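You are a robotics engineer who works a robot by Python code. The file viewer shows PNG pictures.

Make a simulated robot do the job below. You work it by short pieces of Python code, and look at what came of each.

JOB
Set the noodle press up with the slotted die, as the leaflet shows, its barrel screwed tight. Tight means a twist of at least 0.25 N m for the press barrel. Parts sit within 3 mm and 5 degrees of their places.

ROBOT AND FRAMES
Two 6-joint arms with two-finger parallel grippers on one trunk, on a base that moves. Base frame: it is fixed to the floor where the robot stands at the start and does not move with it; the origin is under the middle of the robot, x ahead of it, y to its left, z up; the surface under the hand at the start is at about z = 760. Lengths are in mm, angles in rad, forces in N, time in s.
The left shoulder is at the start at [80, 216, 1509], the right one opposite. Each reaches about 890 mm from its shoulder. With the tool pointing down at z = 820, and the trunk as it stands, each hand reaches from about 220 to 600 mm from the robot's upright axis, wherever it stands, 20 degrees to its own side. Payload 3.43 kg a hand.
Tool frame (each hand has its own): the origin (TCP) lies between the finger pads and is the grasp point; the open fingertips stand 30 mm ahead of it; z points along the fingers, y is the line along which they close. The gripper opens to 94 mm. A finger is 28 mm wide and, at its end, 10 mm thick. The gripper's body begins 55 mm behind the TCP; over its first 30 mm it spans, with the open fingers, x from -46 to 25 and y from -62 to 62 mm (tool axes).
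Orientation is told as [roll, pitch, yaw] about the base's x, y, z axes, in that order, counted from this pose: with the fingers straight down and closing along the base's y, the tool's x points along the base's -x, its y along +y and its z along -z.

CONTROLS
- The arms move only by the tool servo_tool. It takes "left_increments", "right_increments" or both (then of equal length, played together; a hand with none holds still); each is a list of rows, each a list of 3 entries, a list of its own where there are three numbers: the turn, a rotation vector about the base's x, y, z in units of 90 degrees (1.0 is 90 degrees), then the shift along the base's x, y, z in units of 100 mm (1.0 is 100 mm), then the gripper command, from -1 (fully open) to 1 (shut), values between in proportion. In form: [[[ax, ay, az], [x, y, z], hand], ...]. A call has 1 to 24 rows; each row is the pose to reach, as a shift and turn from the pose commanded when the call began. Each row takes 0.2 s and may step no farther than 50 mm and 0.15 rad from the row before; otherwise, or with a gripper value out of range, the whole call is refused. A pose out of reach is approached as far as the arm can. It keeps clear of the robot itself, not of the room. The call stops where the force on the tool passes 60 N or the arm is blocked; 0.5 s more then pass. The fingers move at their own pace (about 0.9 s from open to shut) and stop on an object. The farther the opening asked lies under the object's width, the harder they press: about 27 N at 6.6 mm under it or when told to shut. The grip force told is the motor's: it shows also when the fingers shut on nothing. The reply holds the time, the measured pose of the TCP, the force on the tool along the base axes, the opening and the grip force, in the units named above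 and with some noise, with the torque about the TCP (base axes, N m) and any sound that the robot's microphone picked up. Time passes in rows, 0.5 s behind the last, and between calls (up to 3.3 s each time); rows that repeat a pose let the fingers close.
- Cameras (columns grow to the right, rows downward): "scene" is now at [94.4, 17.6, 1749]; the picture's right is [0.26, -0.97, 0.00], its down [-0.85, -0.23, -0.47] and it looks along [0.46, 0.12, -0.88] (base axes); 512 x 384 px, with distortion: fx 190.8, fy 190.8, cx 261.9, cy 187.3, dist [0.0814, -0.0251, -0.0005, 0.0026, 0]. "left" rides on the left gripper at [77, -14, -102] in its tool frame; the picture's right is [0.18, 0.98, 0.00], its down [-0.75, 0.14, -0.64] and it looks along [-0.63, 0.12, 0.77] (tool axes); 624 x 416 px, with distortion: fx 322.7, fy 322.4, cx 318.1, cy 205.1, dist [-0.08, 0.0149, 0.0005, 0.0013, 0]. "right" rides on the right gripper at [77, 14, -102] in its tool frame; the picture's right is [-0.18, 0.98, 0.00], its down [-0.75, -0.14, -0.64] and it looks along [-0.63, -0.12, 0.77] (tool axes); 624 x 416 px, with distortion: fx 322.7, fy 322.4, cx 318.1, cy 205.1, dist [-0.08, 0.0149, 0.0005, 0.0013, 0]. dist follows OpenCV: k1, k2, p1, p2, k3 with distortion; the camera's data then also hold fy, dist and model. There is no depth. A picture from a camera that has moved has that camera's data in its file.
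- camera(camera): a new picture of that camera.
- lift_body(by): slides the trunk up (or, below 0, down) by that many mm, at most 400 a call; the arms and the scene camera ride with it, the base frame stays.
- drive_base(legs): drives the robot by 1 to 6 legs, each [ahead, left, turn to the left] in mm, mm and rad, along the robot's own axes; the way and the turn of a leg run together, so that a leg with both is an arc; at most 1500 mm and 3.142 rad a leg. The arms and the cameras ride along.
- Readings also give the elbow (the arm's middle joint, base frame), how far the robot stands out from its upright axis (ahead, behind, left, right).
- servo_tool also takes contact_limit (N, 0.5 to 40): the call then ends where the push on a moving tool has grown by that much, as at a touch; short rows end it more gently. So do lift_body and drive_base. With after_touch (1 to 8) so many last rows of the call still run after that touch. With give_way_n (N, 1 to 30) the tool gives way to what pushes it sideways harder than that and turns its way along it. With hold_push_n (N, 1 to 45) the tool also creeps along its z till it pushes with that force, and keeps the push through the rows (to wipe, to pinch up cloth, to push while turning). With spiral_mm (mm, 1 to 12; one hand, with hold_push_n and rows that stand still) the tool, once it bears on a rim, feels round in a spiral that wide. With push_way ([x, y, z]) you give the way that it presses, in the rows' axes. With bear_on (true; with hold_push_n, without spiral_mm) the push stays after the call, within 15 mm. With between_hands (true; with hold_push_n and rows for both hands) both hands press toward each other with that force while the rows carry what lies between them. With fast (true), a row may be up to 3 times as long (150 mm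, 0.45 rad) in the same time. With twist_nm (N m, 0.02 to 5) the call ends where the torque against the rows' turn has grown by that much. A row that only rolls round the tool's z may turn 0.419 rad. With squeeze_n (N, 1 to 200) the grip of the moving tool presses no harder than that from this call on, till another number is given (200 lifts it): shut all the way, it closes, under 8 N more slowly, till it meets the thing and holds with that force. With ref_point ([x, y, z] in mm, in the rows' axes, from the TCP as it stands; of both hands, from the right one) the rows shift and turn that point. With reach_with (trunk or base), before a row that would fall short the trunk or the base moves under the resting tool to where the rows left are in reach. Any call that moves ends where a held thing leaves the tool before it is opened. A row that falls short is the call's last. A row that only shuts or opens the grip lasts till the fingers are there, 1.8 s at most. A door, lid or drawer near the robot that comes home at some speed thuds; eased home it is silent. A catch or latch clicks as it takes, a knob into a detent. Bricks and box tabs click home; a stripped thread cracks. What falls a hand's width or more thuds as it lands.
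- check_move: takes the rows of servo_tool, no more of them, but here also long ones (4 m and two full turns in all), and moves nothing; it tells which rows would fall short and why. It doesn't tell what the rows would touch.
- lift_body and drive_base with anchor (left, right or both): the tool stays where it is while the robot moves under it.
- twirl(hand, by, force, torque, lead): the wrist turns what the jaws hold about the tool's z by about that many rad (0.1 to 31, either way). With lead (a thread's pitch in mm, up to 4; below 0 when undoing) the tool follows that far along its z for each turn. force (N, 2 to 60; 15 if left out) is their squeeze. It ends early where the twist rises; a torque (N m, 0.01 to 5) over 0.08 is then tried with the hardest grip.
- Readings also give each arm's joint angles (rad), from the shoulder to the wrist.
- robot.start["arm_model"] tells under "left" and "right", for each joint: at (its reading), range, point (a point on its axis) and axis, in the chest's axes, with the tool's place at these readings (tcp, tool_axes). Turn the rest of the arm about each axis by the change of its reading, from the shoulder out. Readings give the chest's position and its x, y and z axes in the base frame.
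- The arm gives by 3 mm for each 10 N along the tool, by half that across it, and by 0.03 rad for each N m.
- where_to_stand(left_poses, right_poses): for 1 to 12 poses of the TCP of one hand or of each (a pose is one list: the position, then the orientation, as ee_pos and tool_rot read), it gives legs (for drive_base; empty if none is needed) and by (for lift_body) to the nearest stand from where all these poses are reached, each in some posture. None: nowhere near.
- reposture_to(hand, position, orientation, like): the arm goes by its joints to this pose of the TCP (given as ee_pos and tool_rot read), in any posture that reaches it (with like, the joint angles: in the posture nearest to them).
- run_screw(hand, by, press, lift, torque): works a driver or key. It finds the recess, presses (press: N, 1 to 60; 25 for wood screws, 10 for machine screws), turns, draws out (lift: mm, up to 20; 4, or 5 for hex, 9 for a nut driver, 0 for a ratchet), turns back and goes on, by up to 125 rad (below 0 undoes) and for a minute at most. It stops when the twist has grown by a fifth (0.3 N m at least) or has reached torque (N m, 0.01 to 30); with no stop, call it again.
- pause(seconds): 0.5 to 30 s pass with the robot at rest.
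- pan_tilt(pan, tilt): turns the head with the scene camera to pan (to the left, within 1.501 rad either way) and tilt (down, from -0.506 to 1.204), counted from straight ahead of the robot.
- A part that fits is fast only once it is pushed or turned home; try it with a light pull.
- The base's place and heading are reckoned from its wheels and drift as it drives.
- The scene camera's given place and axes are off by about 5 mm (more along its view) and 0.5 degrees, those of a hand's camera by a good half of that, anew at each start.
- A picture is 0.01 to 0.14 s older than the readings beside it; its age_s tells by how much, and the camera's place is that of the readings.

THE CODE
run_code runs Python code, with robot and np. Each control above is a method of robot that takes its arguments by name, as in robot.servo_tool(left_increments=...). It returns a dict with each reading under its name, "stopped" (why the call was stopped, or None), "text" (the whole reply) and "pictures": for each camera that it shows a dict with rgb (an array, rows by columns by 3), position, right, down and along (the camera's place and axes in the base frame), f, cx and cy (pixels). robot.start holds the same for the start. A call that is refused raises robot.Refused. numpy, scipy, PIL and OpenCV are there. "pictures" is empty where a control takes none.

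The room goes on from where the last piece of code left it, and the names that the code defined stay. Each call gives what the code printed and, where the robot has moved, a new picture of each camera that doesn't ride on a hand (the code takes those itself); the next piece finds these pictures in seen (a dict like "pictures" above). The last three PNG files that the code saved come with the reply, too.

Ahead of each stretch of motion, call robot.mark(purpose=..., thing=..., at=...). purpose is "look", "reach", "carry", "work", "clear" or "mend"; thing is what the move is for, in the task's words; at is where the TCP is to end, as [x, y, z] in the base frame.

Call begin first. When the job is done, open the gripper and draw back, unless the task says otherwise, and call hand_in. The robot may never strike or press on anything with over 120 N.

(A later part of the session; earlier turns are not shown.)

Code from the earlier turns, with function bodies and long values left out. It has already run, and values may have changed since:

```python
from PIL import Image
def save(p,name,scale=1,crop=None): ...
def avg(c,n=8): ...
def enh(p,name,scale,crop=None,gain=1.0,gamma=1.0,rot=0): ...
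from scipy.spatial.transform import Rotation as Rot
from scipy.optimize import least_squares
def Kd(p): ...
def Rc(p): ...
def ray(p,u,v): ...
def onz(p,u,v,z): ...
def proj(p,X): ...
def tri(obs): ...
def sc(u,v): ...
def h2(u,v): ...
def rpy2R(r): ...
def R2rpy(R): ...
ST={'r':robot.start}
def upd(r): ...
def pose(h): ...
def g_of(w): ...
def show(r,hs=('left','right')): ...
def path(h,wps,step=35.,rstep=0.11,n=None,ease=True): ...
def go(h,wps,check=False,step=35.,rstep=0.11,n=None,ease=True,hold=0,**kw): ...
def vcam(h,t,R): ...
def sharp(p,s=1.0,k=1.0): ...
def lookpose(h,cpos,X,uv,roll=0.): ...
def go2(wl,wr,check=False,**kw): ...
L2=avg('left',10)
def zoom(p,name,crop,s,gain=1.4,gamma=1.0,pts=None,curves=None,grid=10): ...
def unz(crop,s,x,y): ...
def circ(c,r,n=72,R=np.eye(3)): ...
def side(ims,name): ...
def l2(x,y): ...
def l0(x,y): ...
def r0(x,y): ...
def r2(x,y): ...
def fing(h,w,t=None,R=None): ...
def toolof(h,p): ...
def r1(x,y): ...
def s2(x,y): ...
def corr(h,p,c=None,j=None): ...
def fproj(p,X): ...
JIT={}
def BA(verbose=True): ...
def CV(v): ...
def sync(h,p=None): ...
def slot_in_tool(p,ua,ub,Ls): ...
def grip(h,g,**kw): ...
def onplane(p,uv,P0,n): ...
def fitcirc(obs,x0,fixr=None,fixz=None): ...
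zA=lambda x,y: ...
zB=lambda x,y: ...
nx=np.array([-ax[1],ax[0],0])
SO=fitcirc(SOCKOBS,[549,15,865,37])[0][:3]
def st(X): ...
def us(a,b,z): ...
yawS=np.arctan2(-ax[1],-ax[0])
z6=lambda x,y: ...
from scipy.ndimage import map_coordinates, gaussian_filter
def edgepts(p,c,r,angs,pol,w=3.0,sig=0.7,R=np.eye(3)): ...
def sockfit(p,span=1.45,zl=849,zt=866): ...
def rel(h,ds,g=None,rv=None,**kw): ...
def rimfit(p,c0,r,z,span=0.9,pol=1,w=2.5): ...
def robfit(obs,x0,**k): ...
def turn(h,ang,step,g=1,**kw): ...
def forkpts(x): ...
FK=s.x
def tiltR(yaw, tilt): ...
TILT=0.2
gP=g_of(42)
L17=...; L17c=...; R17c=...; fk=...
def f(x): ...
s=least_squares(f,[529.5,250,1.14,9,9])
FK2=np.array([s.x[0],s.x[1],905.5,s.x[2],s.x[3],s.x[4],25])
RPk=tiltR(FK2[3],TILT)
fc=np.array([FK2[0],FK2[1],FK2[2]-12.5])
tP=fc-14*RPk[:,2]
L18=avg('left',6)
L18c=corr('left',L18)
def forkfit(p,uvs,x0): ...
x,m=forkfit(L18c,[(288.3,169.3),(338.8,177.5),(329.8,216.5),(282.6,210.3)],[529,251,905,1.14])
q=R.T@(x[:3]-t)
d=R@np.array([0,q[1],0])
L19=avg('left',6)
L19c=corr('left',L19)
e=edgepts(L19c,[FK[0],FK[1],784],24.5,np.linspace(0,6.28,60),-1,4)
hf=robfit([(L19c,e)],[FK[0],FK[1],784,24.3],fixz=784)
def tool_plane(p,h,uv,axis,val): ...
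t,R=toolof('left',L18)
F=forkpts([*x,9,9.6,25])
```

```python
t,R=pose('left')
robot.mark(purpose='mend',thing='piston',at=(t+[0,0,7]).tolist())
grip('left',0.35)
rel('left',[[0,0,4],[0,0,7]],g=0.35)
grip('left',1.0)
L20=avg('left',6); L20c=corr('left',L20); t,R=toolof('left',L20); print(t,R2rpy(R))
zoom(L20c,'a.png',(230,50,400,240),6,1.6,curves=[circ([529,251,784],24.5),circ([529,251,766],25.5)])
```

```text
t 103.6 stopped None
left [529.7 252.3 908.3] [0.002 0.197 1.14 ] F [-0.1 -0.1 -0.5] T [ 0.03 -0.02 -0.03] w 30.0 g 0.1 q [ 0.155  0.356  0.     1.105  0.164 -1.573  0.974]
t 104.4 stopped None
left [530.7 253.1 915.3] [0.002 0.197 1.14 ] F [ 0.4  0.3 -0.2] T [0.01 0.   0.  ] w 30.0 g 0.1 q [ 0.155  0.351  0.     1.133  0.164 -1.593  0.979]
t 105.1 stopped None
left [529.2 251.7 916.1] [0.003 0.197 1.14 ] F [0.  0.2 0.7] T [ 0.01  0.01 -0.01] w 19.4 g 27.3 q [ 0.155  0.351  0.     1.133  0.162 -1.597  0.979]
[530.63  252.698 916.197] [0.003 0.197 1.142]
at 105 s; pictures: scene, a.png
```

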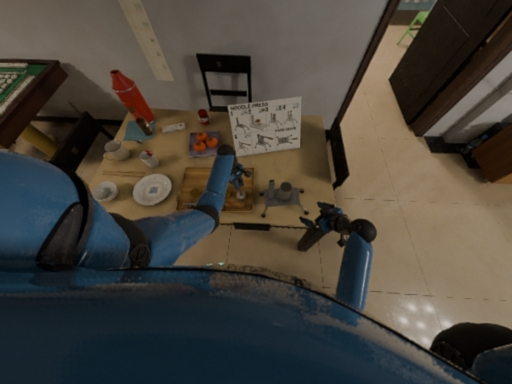

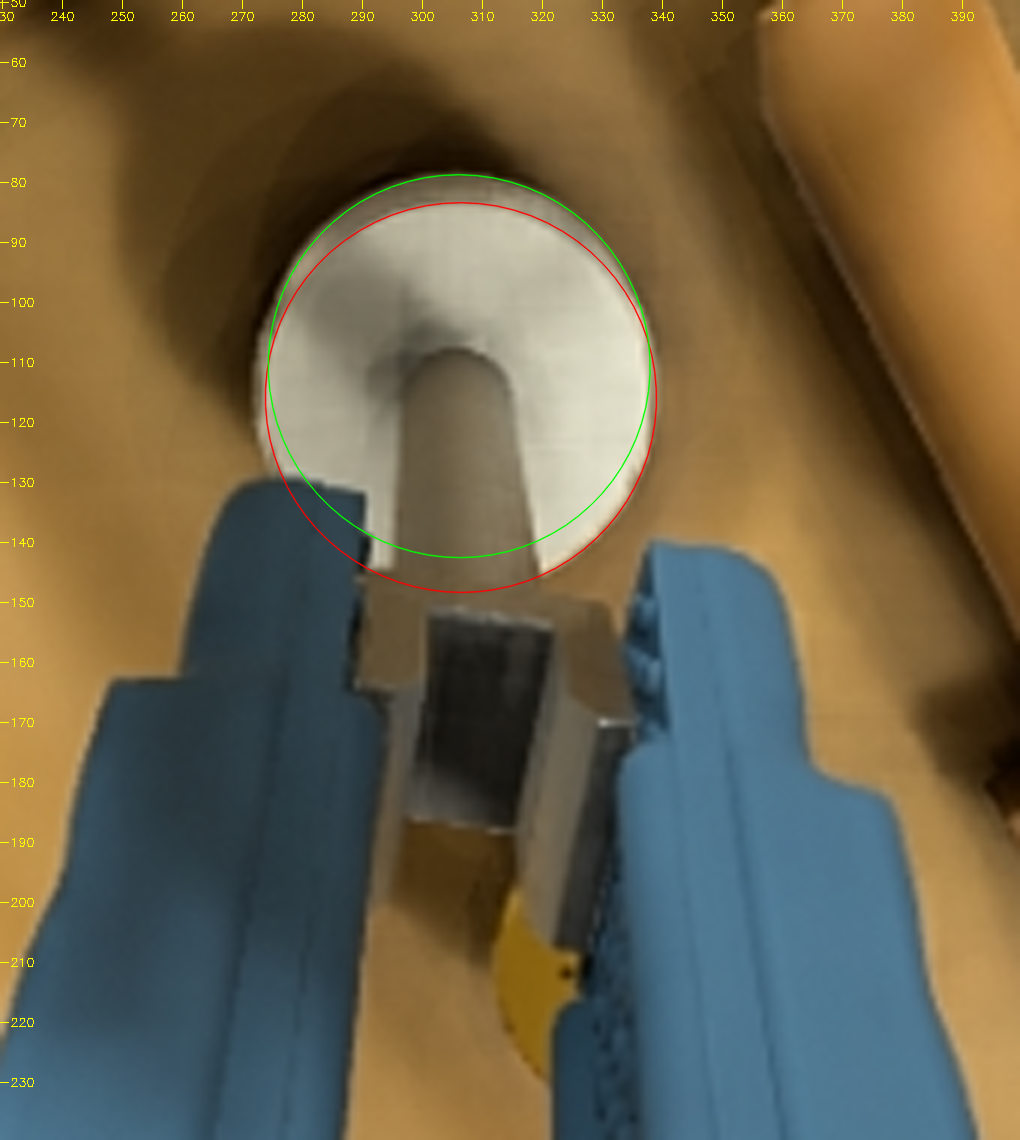

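```python
t0,R0_=pose('left'); y0=R2rpy(R0_)[2]
def Rz(a): return Rot.from_rotvec([0,0,a]).as_matrix()
Ry=lambda y:Rz(y-y0)@R0_
t,R=toolof('left',L20)
e=edgepts(L20c,[528.6,251,766],25.5,FK[3]+np.pi+np.linspace(-.9,.9,30),-1,3); hb=robfit([(L20c,e)],[528.6,251,767,25.5],fixz=767,fixr=25.6); print(hb)
hT=R.T@(np.array([hb[0][0],hb[0][1],765])-t); print(hT)
RPs=Ry(yawS); tI=us(0,0,953.7+10)-RPs@hT; print(tI,st(tI))
wps=[(t0+[1,-1,40],R0_,1),(us(-165,82,1050),Ry(1.5),1),(us(-75,74,1108),Ry(1.8),1),(us(-15,38,1117),Ry(1.91),1),(tI,RPs,1)]
r=go('left',wps,check=True,step=35)
if 'every row' in r['text']:
    robot.mark(purpose='carry',thing='piston',at=(tI-[0,0,110]).tolist())
    go('left',wps,step=35)
    L21=avg('left',8); R21=avg('right',8); L21c=corr('left',L21); R21c=corr('right',R21,None,JIT['R2'])
    t,R=toolof('left',L21); hb=t+R@hT; print(t,R2rpy(R),hb)
    BT=np.array([SO[0],SO[1],953.7])
    zoom(L21c,'a.png',(245,50,375,180),8,1.5,curves=[circ(BT,29),circ(BT,27),circ(hb+[0,0,2],25.6)])
    a=zoom(R21c,None,(260,120,400,270),7,1.6,curves=[circ(BT,29),circ(hb,25.6)],grid=0); Image.fromarray(a[::-1,::-1]).save('r.png')
```

```text
(array([529.689, 250.717, 767.   ,  25.5  ]), np.float64(0.1527259006514612), [30])
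[-27.458  -0.486 148.698]
[ 549.103   17.327 1114.897] [  -2.178   -0.04  1114.897]
12 every row is in reach
t 108.1 stopped None
left [ 548.3   18.5 1113.9] [0.003 0.2   1.929] F [ 0.1 -0.5 -2.6] T [ 0.01 -0.03 -0.04] w 19.4 g 27.3 q [-0.337  0.431  0.     1.642  0.164 -1.941  2.337]
[ 549.205   19.215 1115.862] [0.004 0.198 1.933] [549.868  16.981 964.668]
at 108 s; pictures: scene, a.png, r.png
```

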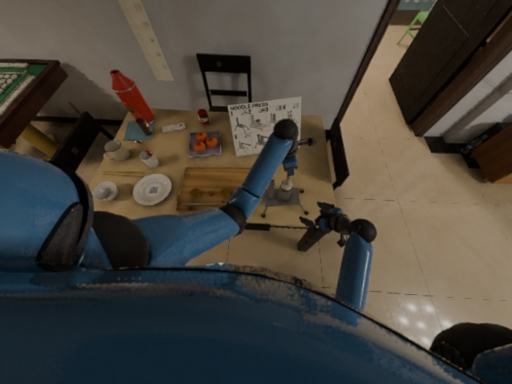

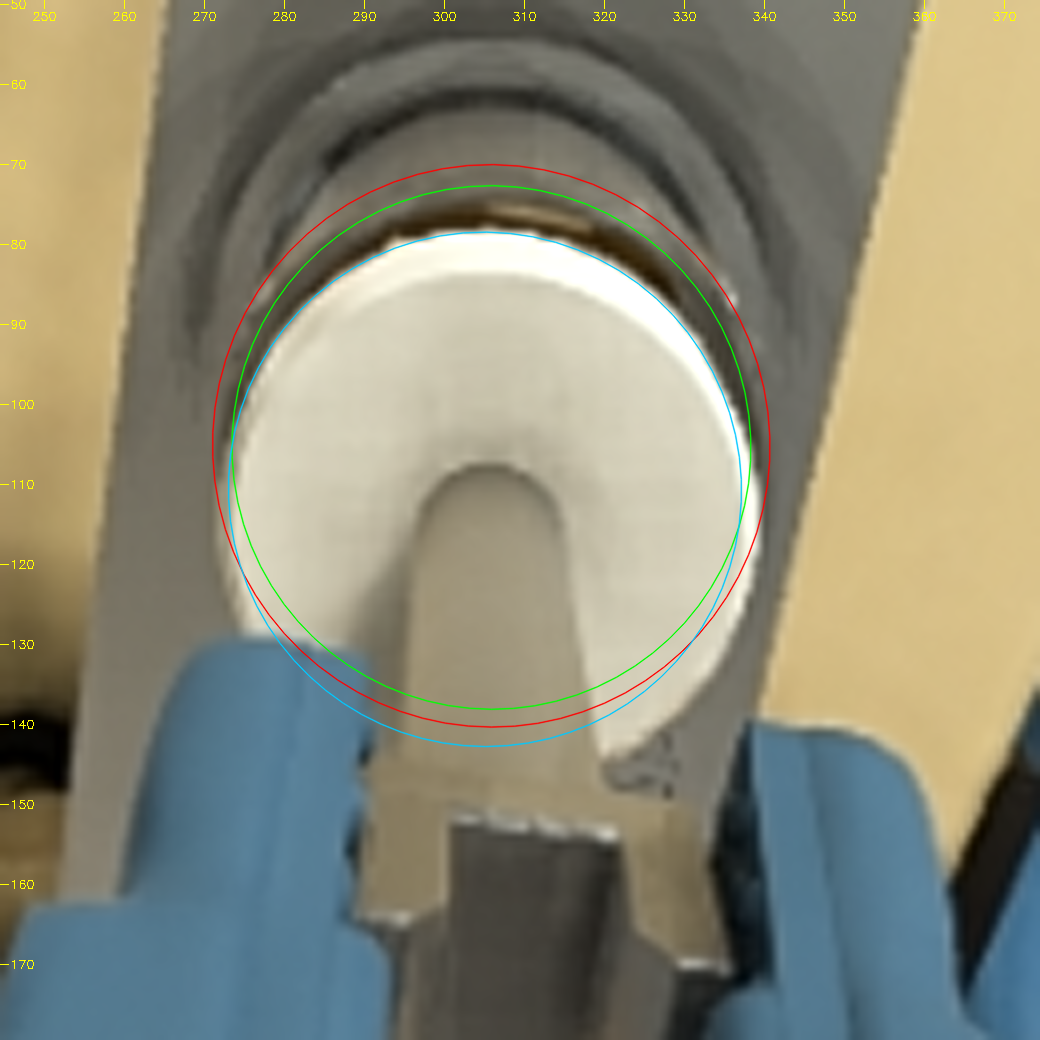

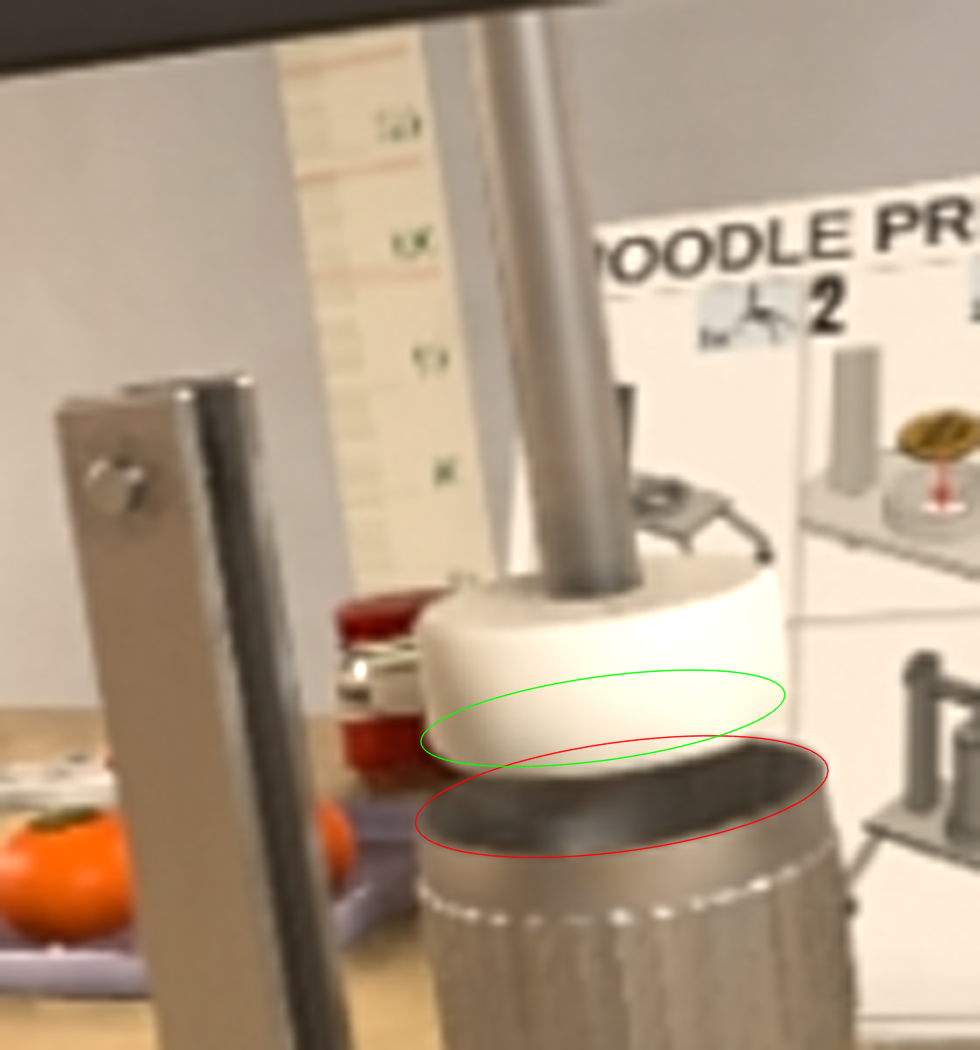

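```python
zs=[-4,-9,-14,-20,-30,-45,-60,-75,-90,-100,-106,-110,-113]
r=rel('left',[[.2,-.7,z] for z in zs],contact_limit=4)
L22=avg('left',8); R22=avg('right',8); L22c=corr('left',L22); R22c=corr('right',R22,None,JIT['R2'])
t,R=toolof('left',L22); hb=t+R@hT; print(t,R2rpy(R),hb)
zoom(L22c,'a.png',(220,50,400,270),5,1.5)
a=zoom(R22c,None,(260,120,400,270),7,1.6,curves=[circ(BT,29)],grid=0); Image.fromarray(a[::-1,::-1]).save('r.png')
```

```text
t 113.4 stopped stopped in row 13 (left hand): the force on the tool changed by as much as was asked; the commanded pose now lies on the row's line, as far along as the tool got
left [ 549.5   16.9 1004.9] [0.005 0.199 1.929] F [-0.1  0.3 -1.4] T [-0.02  0.09  0.  ] w 19.4 g 27.3 q [-0.339  0.365  0.     1.398  0.154 -1.635  2.288]
[ 550.962   18.459 1006.964] [0.005 0.198 1.931] [551.579  16.197 855.769]
at 113 s; pictures: scene, a.png, r.png
```

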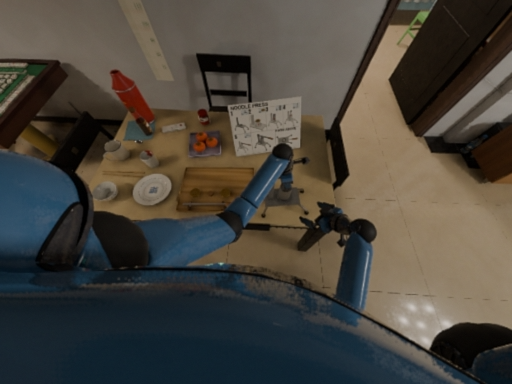

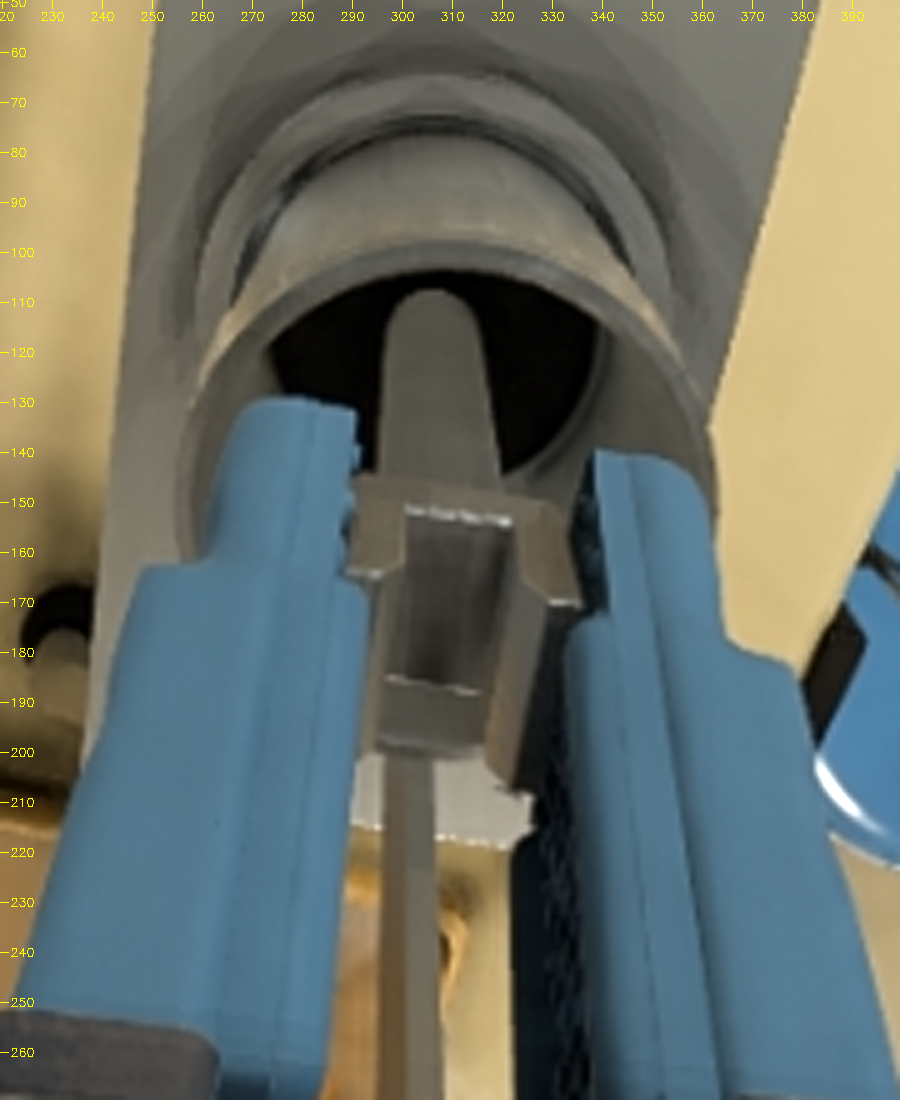

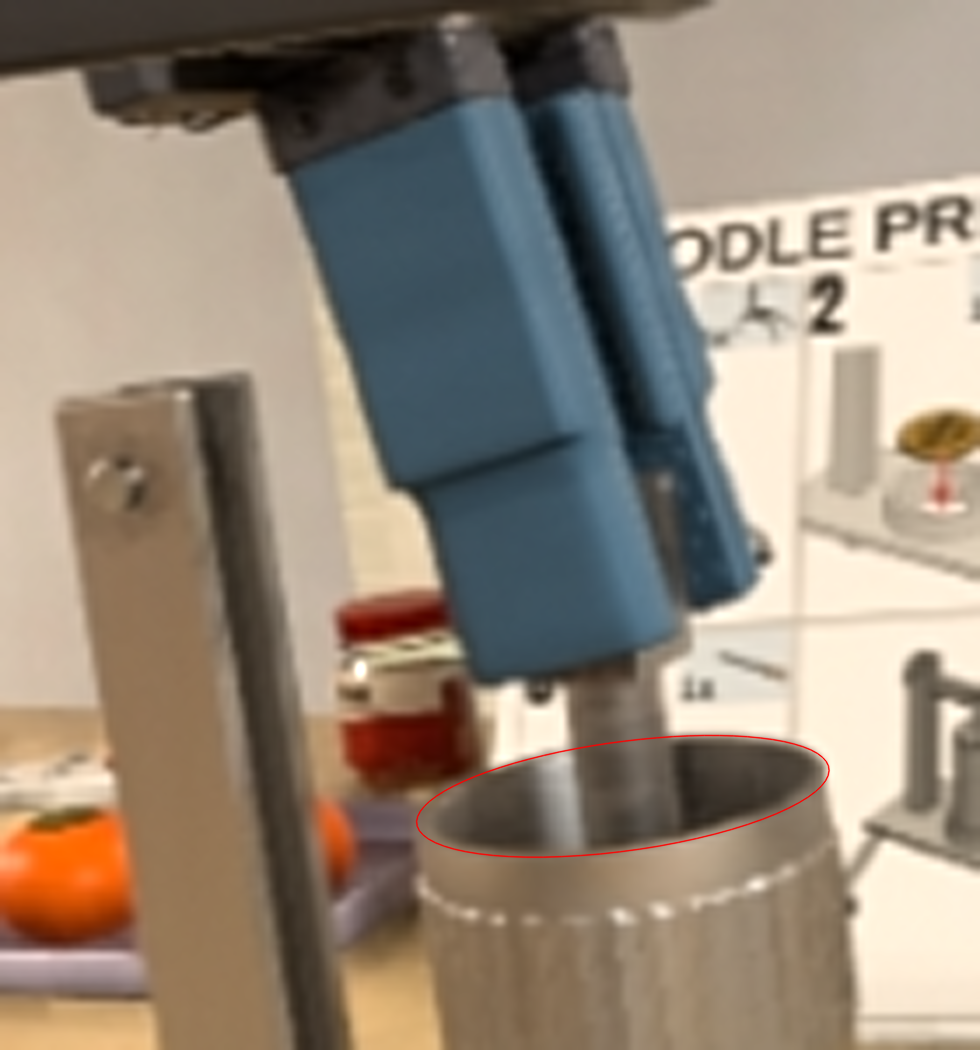

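```python
zoom(CV('L2'),'a.png',(420,0,560,80),10,1.5)
zoom(CV('R2'),'b.png',(420,22,560,95),10,1.7)
zoom(CV('L0'),'c.png',(40,0,370,80),4.7,1.6)
```

```text
at 113 s; pictures: a.png, b.png, c.png
```

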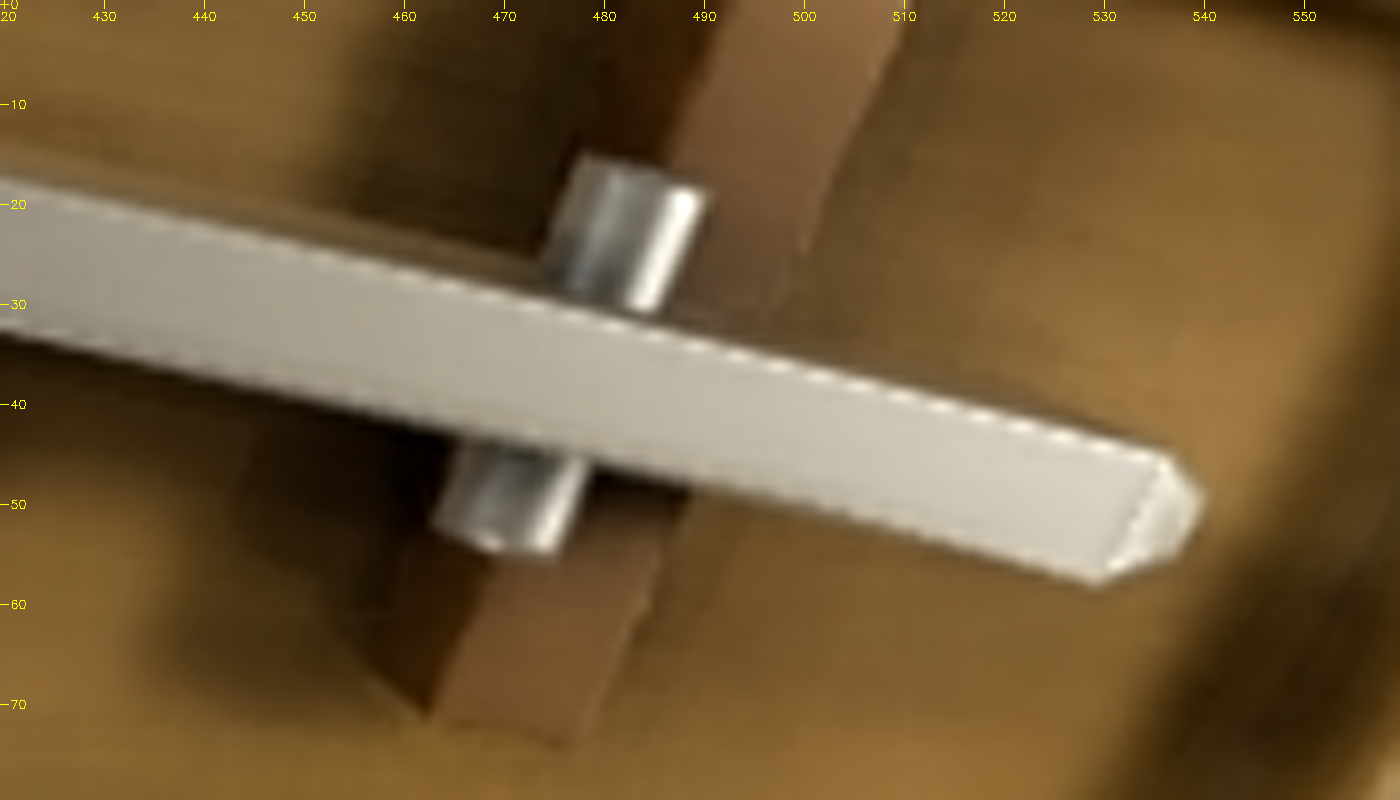

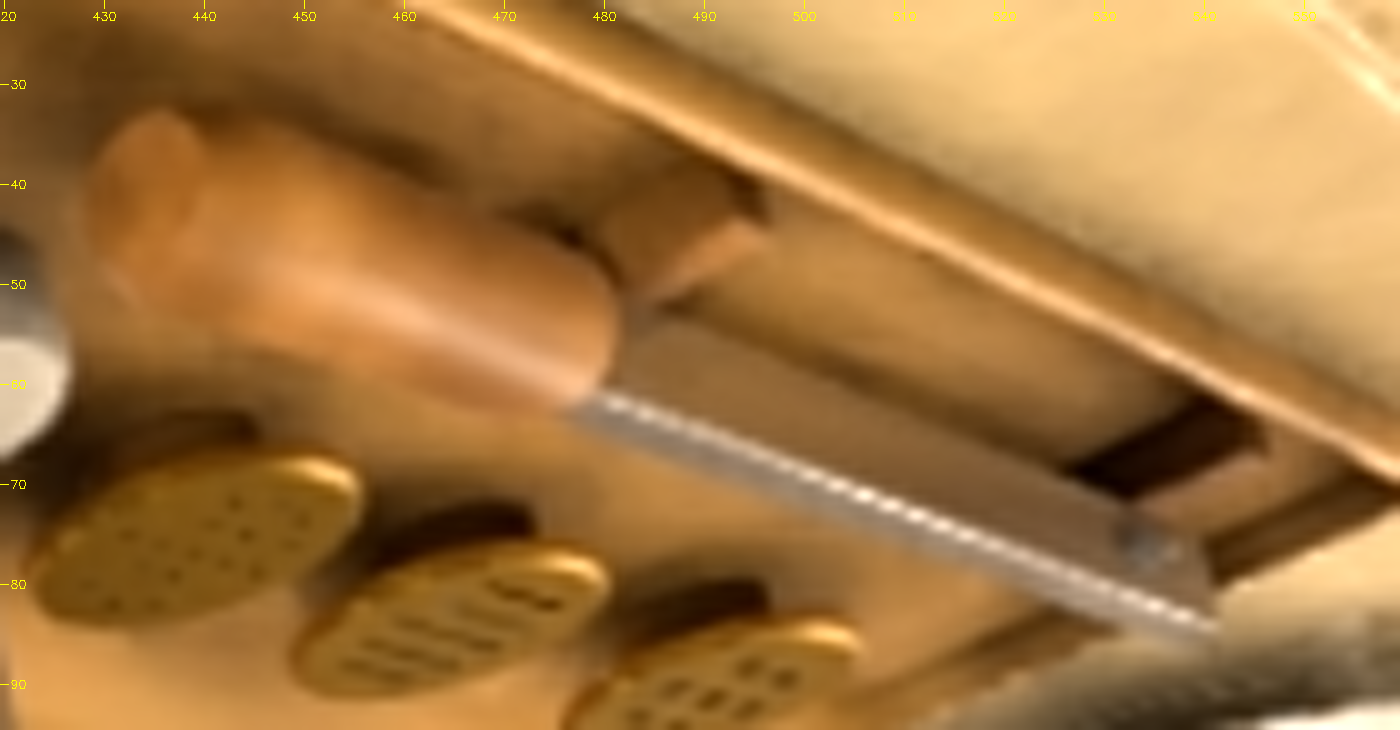

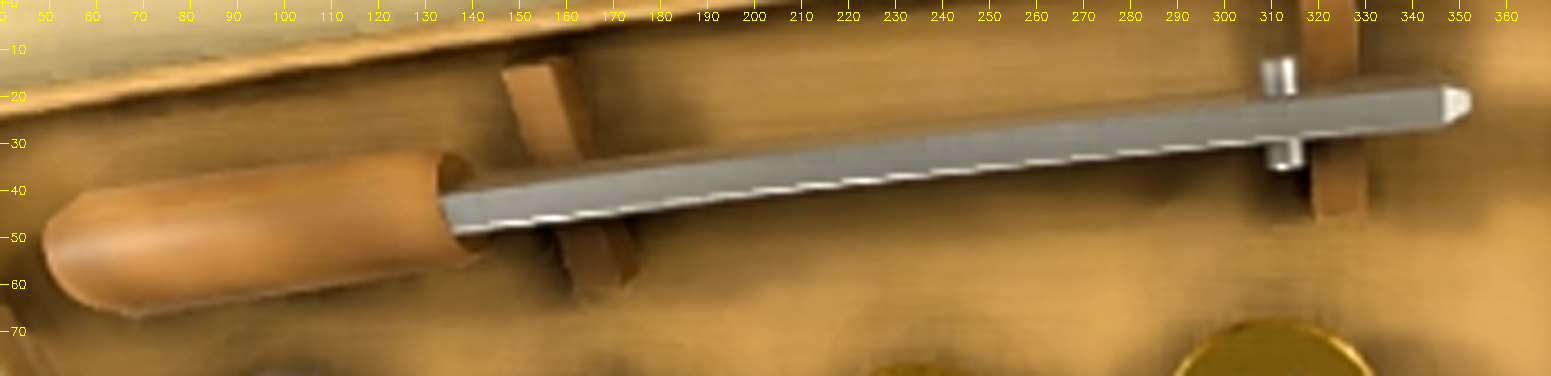

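```python
def levF(x):
    ox,oy,zt,th=x[:4]; u=np.array([np.cos(th),np.sin(th),0]); v=np.array([-u[1],u[0],0])
    return lambda s,b,d:np.array([ox,oy,zt])+s*u+b*v-np.array([0,0,d])
def f(x):
    G=levF(x); w,h,sp,lp,sh,se,s1,s2_=x[4:]; res=[]
    for v,X,uv in [('L2',G(0,-w,0),(535.8,45.0)),('L2',G(0,w,0),(529.5,58.2)),('L0',G(0,-w,0),(346.3,18.2)),('L0',G(0,w,0),(346.8,26.6)),
        ('L0',G(sh,-w,0),(132.8,41.0)),('L0',G(sh,w,0),(136,49.3)),('R2',G(sh,-w,0),(479.3,61.2)),('R2',G(0,-w,0),(540.8,84.2)),
        ('R2',G(s1,-w,h),(486,52.5)),('R2',G(s2_,-w,h),(526,69)),
        ('L2',G(sp,-lp,h/2),(484.3,16.8)),('L2',G(sp,lp,h/2),(469,53.2)),('L0',G(sp,-lp,h/2),(311.5,12.4)),('L0',G(sp,lp,h/2),(312.7,35.0)),('R2',G(sp,-lp,h/2),(534.8,75.5)),
        ('R2',G(se,0,h/2),(434,41))]:
        res+=list(proj(CV(v),X)[0]-uv)
    return res
s=least_squares(f,[390,525,797,-1.3,4,18,36,12,235,330,200,50]); LV=s.x; print(LV,np.round(s.fun,1))
G=levF(LV); print('tip',onz(CV('L2'),538.7,52.5,LV[2]-3),G(0,0,0), 'handle r',np.linalg.norm(onz(CV('L0'),128,31.7,LV[2]-9)-onz(CV('L0'),136,56.3,LV[2]-9))/2)
print('pin dia',np.linalg.norm(onz(CV('L2'),477.8,15.5,788)-onz(CV('L2'),490.5,18.5,788)))
# post
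pc=[np.array([us(a,b,848.5),us(a,b,1018)]) for a,b in [(-59.6,-10),(-59.6,-5.2),(-59.6,5.8),(-59.6,10.7),(-83.6,-10)]]
a=zoom(R17c,None,(355,180,400,225),22,1.7,curves=pc,grid=5); Image.fromarray(a).save('a.png')
```

```text
[390.39  524.968 798.685  -1.306   3.997  21.279  34.083  10.766 221.752 322.407 194.     56.856] [ 0.   0.3 -0.5  0.2  0.2 -0.5 -0.1 -0.2  0.1  0.  -0.1 -0.3 -0.2  0.2  1.1  1.  -0.1  0.3 -0.2  0.4 -0.7  0.7 -0.4  0.2  0.1 -0.9  0.7 -0.9  1.6 -0.2  0.
 -0. ]
tip [388.533 531.008 795.685] [390.39  524.968 798.685] handle r 12.635039686035316
pin dia 8.513799241682964
at 113 s; pictures: a.png
```

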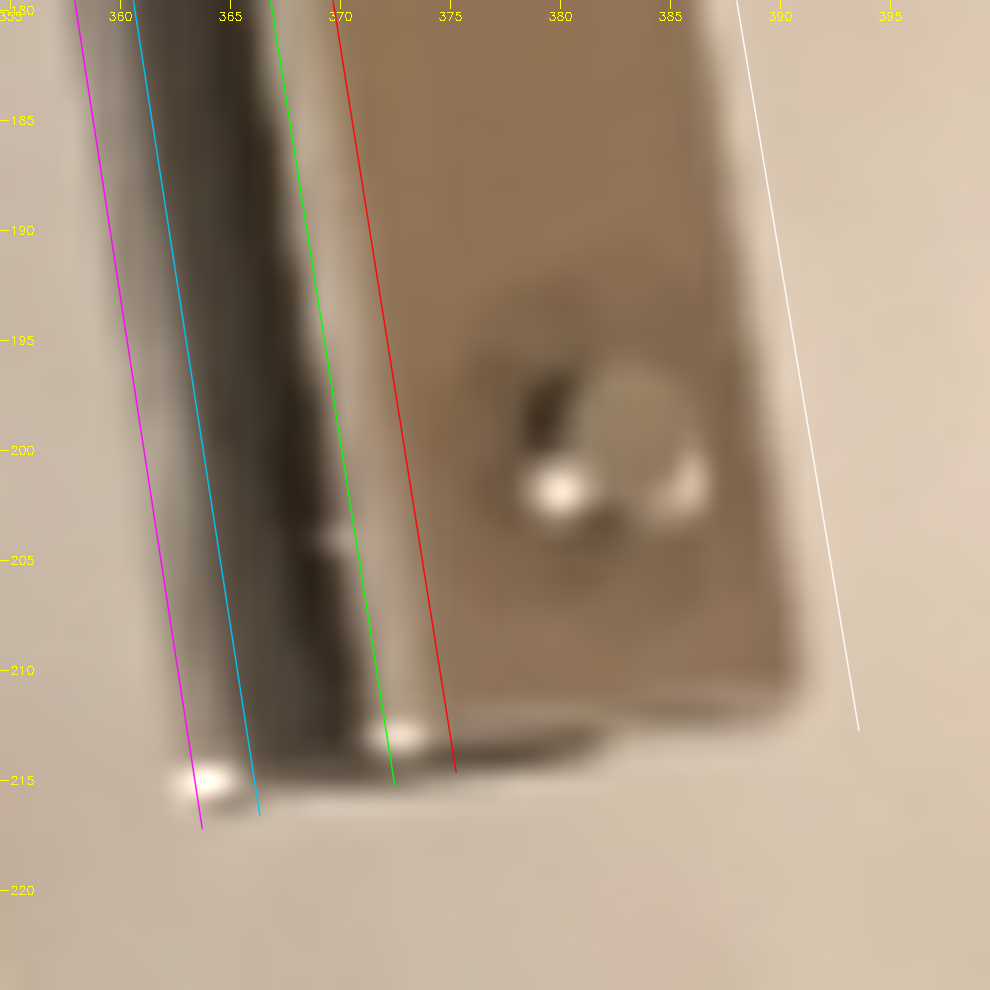

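```python
print('pin',st(onplane(R17c,(383.6,199.8),us(0,-13,0),nx)))
robot.mark(purpose='clear',thing='piston',at=us(-8,0,1050).tolist())
gL=g_of(40)
grip('left',gL)
t,R=pose('left')
go('left',[(us(-8,0,1050),R,gL)],n=3)
L23=avg('left',10); R23=avg('right',10); L23c=corr('left',L23); R23c=corr('right',R23,None,JIT['R2'])
FK3=np.array([SO[0],SO[1],994.3,yawS,9,9.6,25])
zoom(L23c,'a.png',(255,60,375,275),5.5,1.5,curves=fk(forkpts(FK3))+pc+[circ(BT,29)])
a=zoom(R23c,None,(270,130,400,230),10,1.6,curves=fk(forkpts(FK3)),grid=0); Image.fromarray(a[::-1,::-1]).save('r.png')
```

```text
pin [ -70.764  -13.    1003.911]
t 114.1 stopped None
left [ 549.9   16.8 1004.6] [0.005 0.199 1.929] F [0.4 0.1 0. ] T [-0.02  0.01 -0.04] w 39.7 g 0.0 q [-0.339  0.365  0.     1.395  0.154 -1.634  2.288]
t 115.7 stopped None
left [ 547.6   22.9 1050.4] [0.005 0.199 1.929] F [-0.2  0.1 -0.3] T [-0.01  0.03  0.01] w 39.7 g 0.0 q [-0.33   0.37   0.     1.529  0.157 -1.773  2.302]
at 116 s; pictures: scene, a.png, r.png
```

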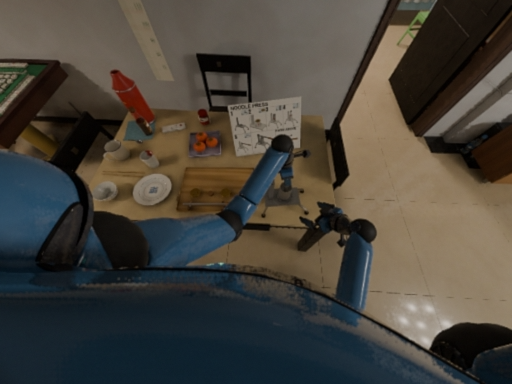

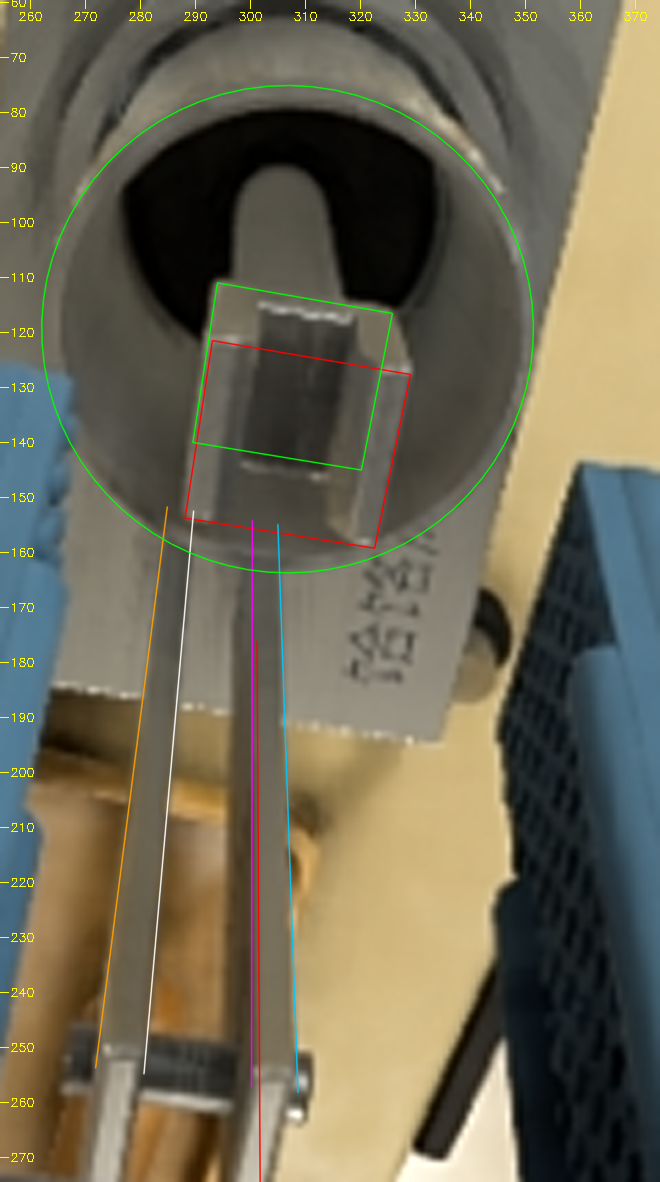

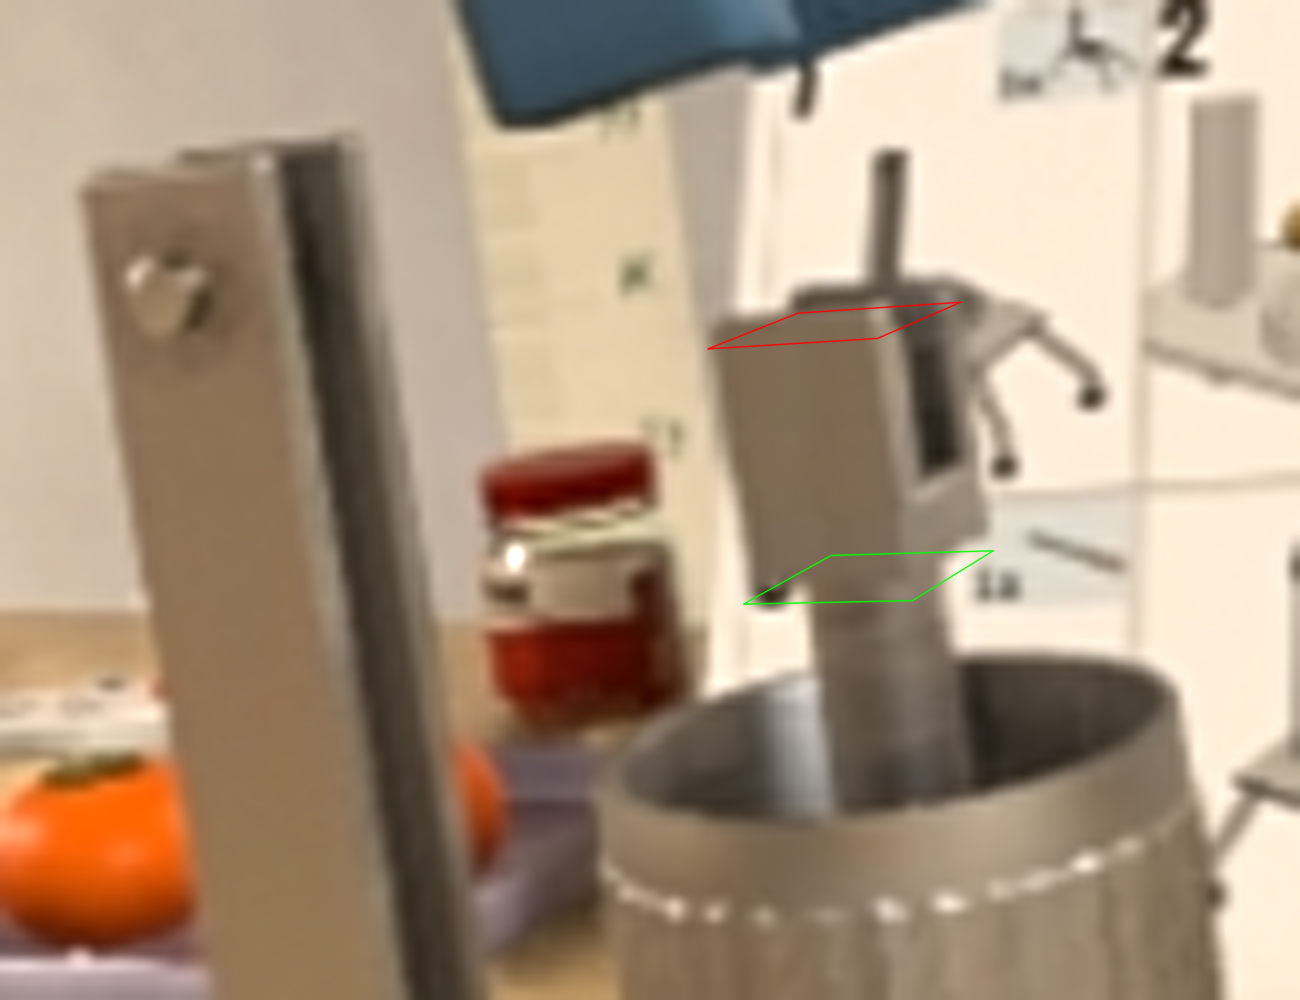

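```python
yawL=LV[3]+np.pi; RL=rpy2R((0,0,yawL)); SG=138; tL=G(SG,0,-8.5); gL=g_of(36); print(tL)
wps=[(us(-40,0,1070),tiltR(yawS,0.2),gL),(us(-105,0,1066),tiltR(1.91,0.17),gL),(us(-260,4,965),tiltR(1.87,0.06),gL),(tL+[0,0,48],RL,gL)]
r=go('left',wps,check=True,step=40)
if 'every row' in r['text']:
    robot.mark(purpose='reach',thing='lever',at=tL.tolist())
    go('left',wps,step=40)
    L24=avg('left',8); L24c=corr('left',L24); R24=avg('right',8); R24c=corr('right',R24,None,JIT['R2'])
    def levc(G,w=4,h=20.5): return [np.array([G(222,-w,0),G(0,-w,0),G(-6,0,3),G(0,w,0),G(222,w,0)]),np.array([G(222,-w,h),G(0,-w,h),G(0,w,h),G(222,w,h)]),np.array([G(34,-10.8,h/2),G(34,10.8,h/2)])]
    zoom(L24c,'a.png',(230,0,400,290),4,1.5,curves=levc(G))
```

```text
[426.547 391.789 807.185]
13 every row is in reach
t 118.9 stopped None
left [425.2 392.9 855.9] [-0.001  0.003  1.833] F [0.5 0.3 0.5] T [ 0.01  0.02 -0.01] w 36.3 g 0.1 q [ 0.478  0.124  0.     1.271  0.003 -1.393  1.354]
at 119 s; pictures: scene, a.png
```

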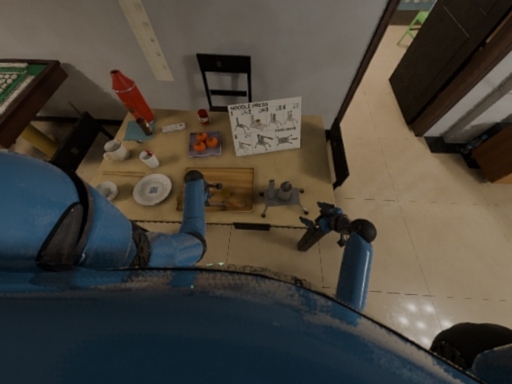

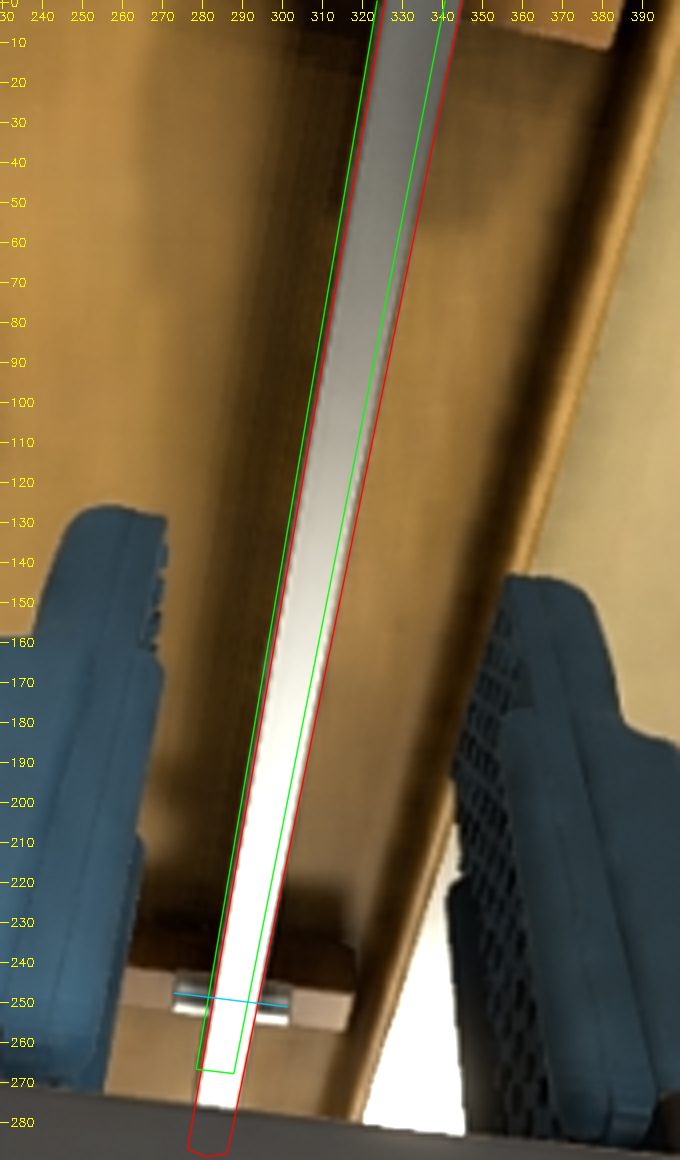

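```python
t,R=toolof('left',L24); print(t,pose('left')[0])
ST['r']['left_ee_pos']=np.array([t[0],t[1],(t[2]+pose('left')[0][2])/2])
go('left',[(tL+[0,0,1.0],rpy2R((0,0.001,yawL-0.001)),gL)],n=3)
L25=avg('left',8); L25c=corr('left',L25); t,R=toolof('left',L25)
def baredges(p,h,rows,zt):
    g=gaussian_filter(p['rgbf'].mean(2),0.7); return g
zoom(L25c,'a.png',(230,0,400,290),4,1.3,curves=levc(G)+fing('left',37.3,t,R))
print(R.T@(G(SG,0,0)-t))
```

```text
[426.037 392.671 856.623] [425.2 392.9 855.9]
t 120.0 stopped None
left [425.5 391.8 806.9] [-0.001  0.003  1.833] F [ 0.1 -0.7  0.2] T [-0.01  0.01  0.03] w 36.3 g 0.1 q [ 0.473  0.187  0.     1.021  0.003 -1.208  1.358]
[ 1.309 -0.154  8.982]
at 120 s; pictures: scene, a.png
```

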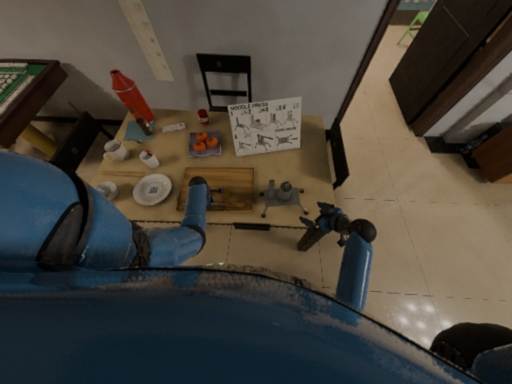

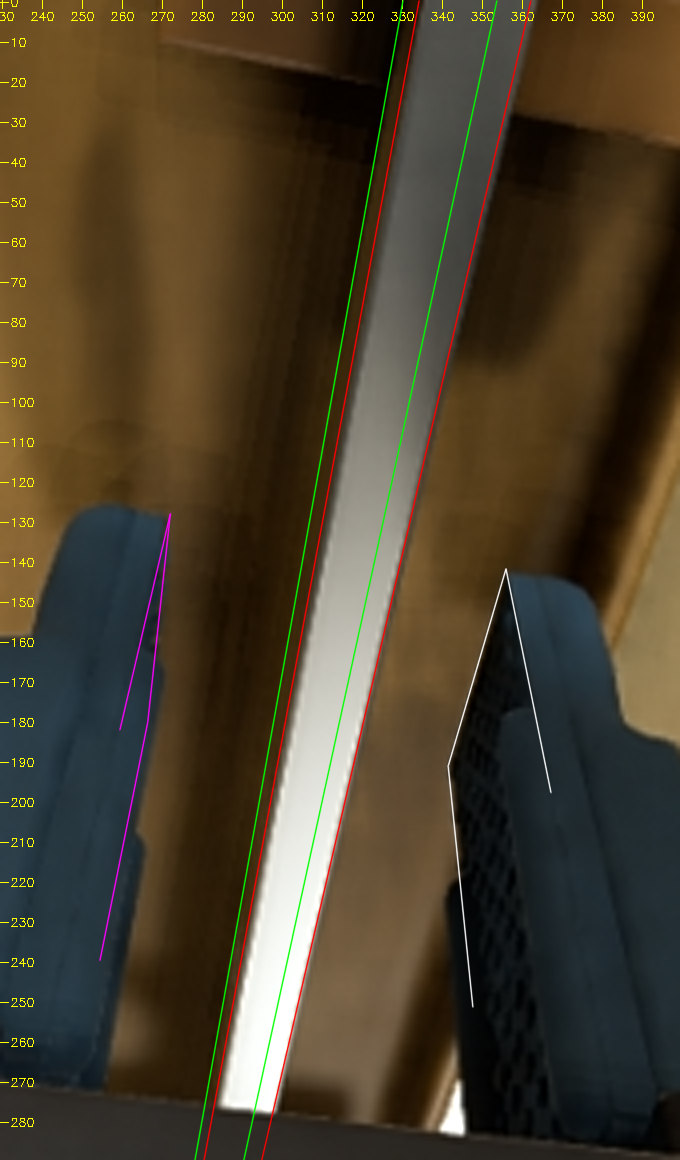

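```python
r=grip('left',1.0)
L26=avg('left',6); t2,R2_=toolof('left',L26); t0,R0_=pose('left')
tg=(t2+t0+t+np.array([425.5,391.8,806.9]))/4; print(tg)
LT=lambda s,b,d:R0_.T@(G(s,b,d)-tg)     # lever points in the tool frame
print(LT(0,0,0),LT(138,0,0),LT(222,0,0))
y0=R2rpy(R0_)[2]; Ry=lambda y:Rz(y-y0)@R0_
yawF=yawS-0.007; RF=Ry(yawF)
ok=7<r['left_width']<9
wps=[(t0+[2,0,40],R0_,1),(us(-340,45,935),Ry(1.88),1),(us(-230,58,1010),RF,1),(us(-100,60,1032),RF,1),(us(60,55,1034),RF,1),(us(97,28,1034),RF,1),(us(95,-0.7,1032),RF,1)]
r=go('left',wps,check=True,step=36)
if ok and 'every row' in r['text']:
    robot.mark(purpose='carry',thing='lever',at=us(86,0,1008).tolist())
    go('left',wps,step=36)
    L27=avg('left',8); L27c=corr('left',L27); R27=avg('right',10); R27c=corr('right',R27,None,JIT['R2'])
    t,R=pose('left'); GH=lambda s,b,d:t+R@LT(s,b,d)
    print(st(GH(-6,0,10)),st(GH(34,0,10)),st(GH(222,0,10)))
    a=zoom(R27c,None,(200,130,400,260),7,1.6,curves=levc(GH),grid=0); Image.fromarray(a[::-1,::-1]).save('r.png')
    t,R=toolof('left',L27); zoom(L27c,'a.png',(230,0,400,290),4,1.3,curves=levc(GH))
```

```text
t 120.9 stopped None
left [426.1 392.3 807.5] [-0.002 -0.005  1.834] F [0.4 0.1 0.4] T [-0.05 -0.01  0.02] w 7.8 g 26.9 q [ 0.468  0.185  0.     1.026 -0.005 -1.21   1.367]
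[426.23  392.321 807.653]
[-137.357    0.114    9.654] [ 0.641 -0.15   8.964] [84.64  -0.31   8.545]
19 every row is in reach
t 125.3 stopped None
left [ 581.1  -74.9 1030.3] [-0.004 -0.008  1.92 ] F [ 0.5  0.3 -4.6] T [0.23 0.09 0.01] w 7.8 g 27.1 q [-0.529  0.691  0.     0.946 -0.01  -1.639  2.449]
[ -48.039   -1.277 1011.763] [  -8.039   -1.48  1011.643] [ 179.957   -2.434 1011.08 ]
at 125 s; pictures: scene, r.png, a.png
```

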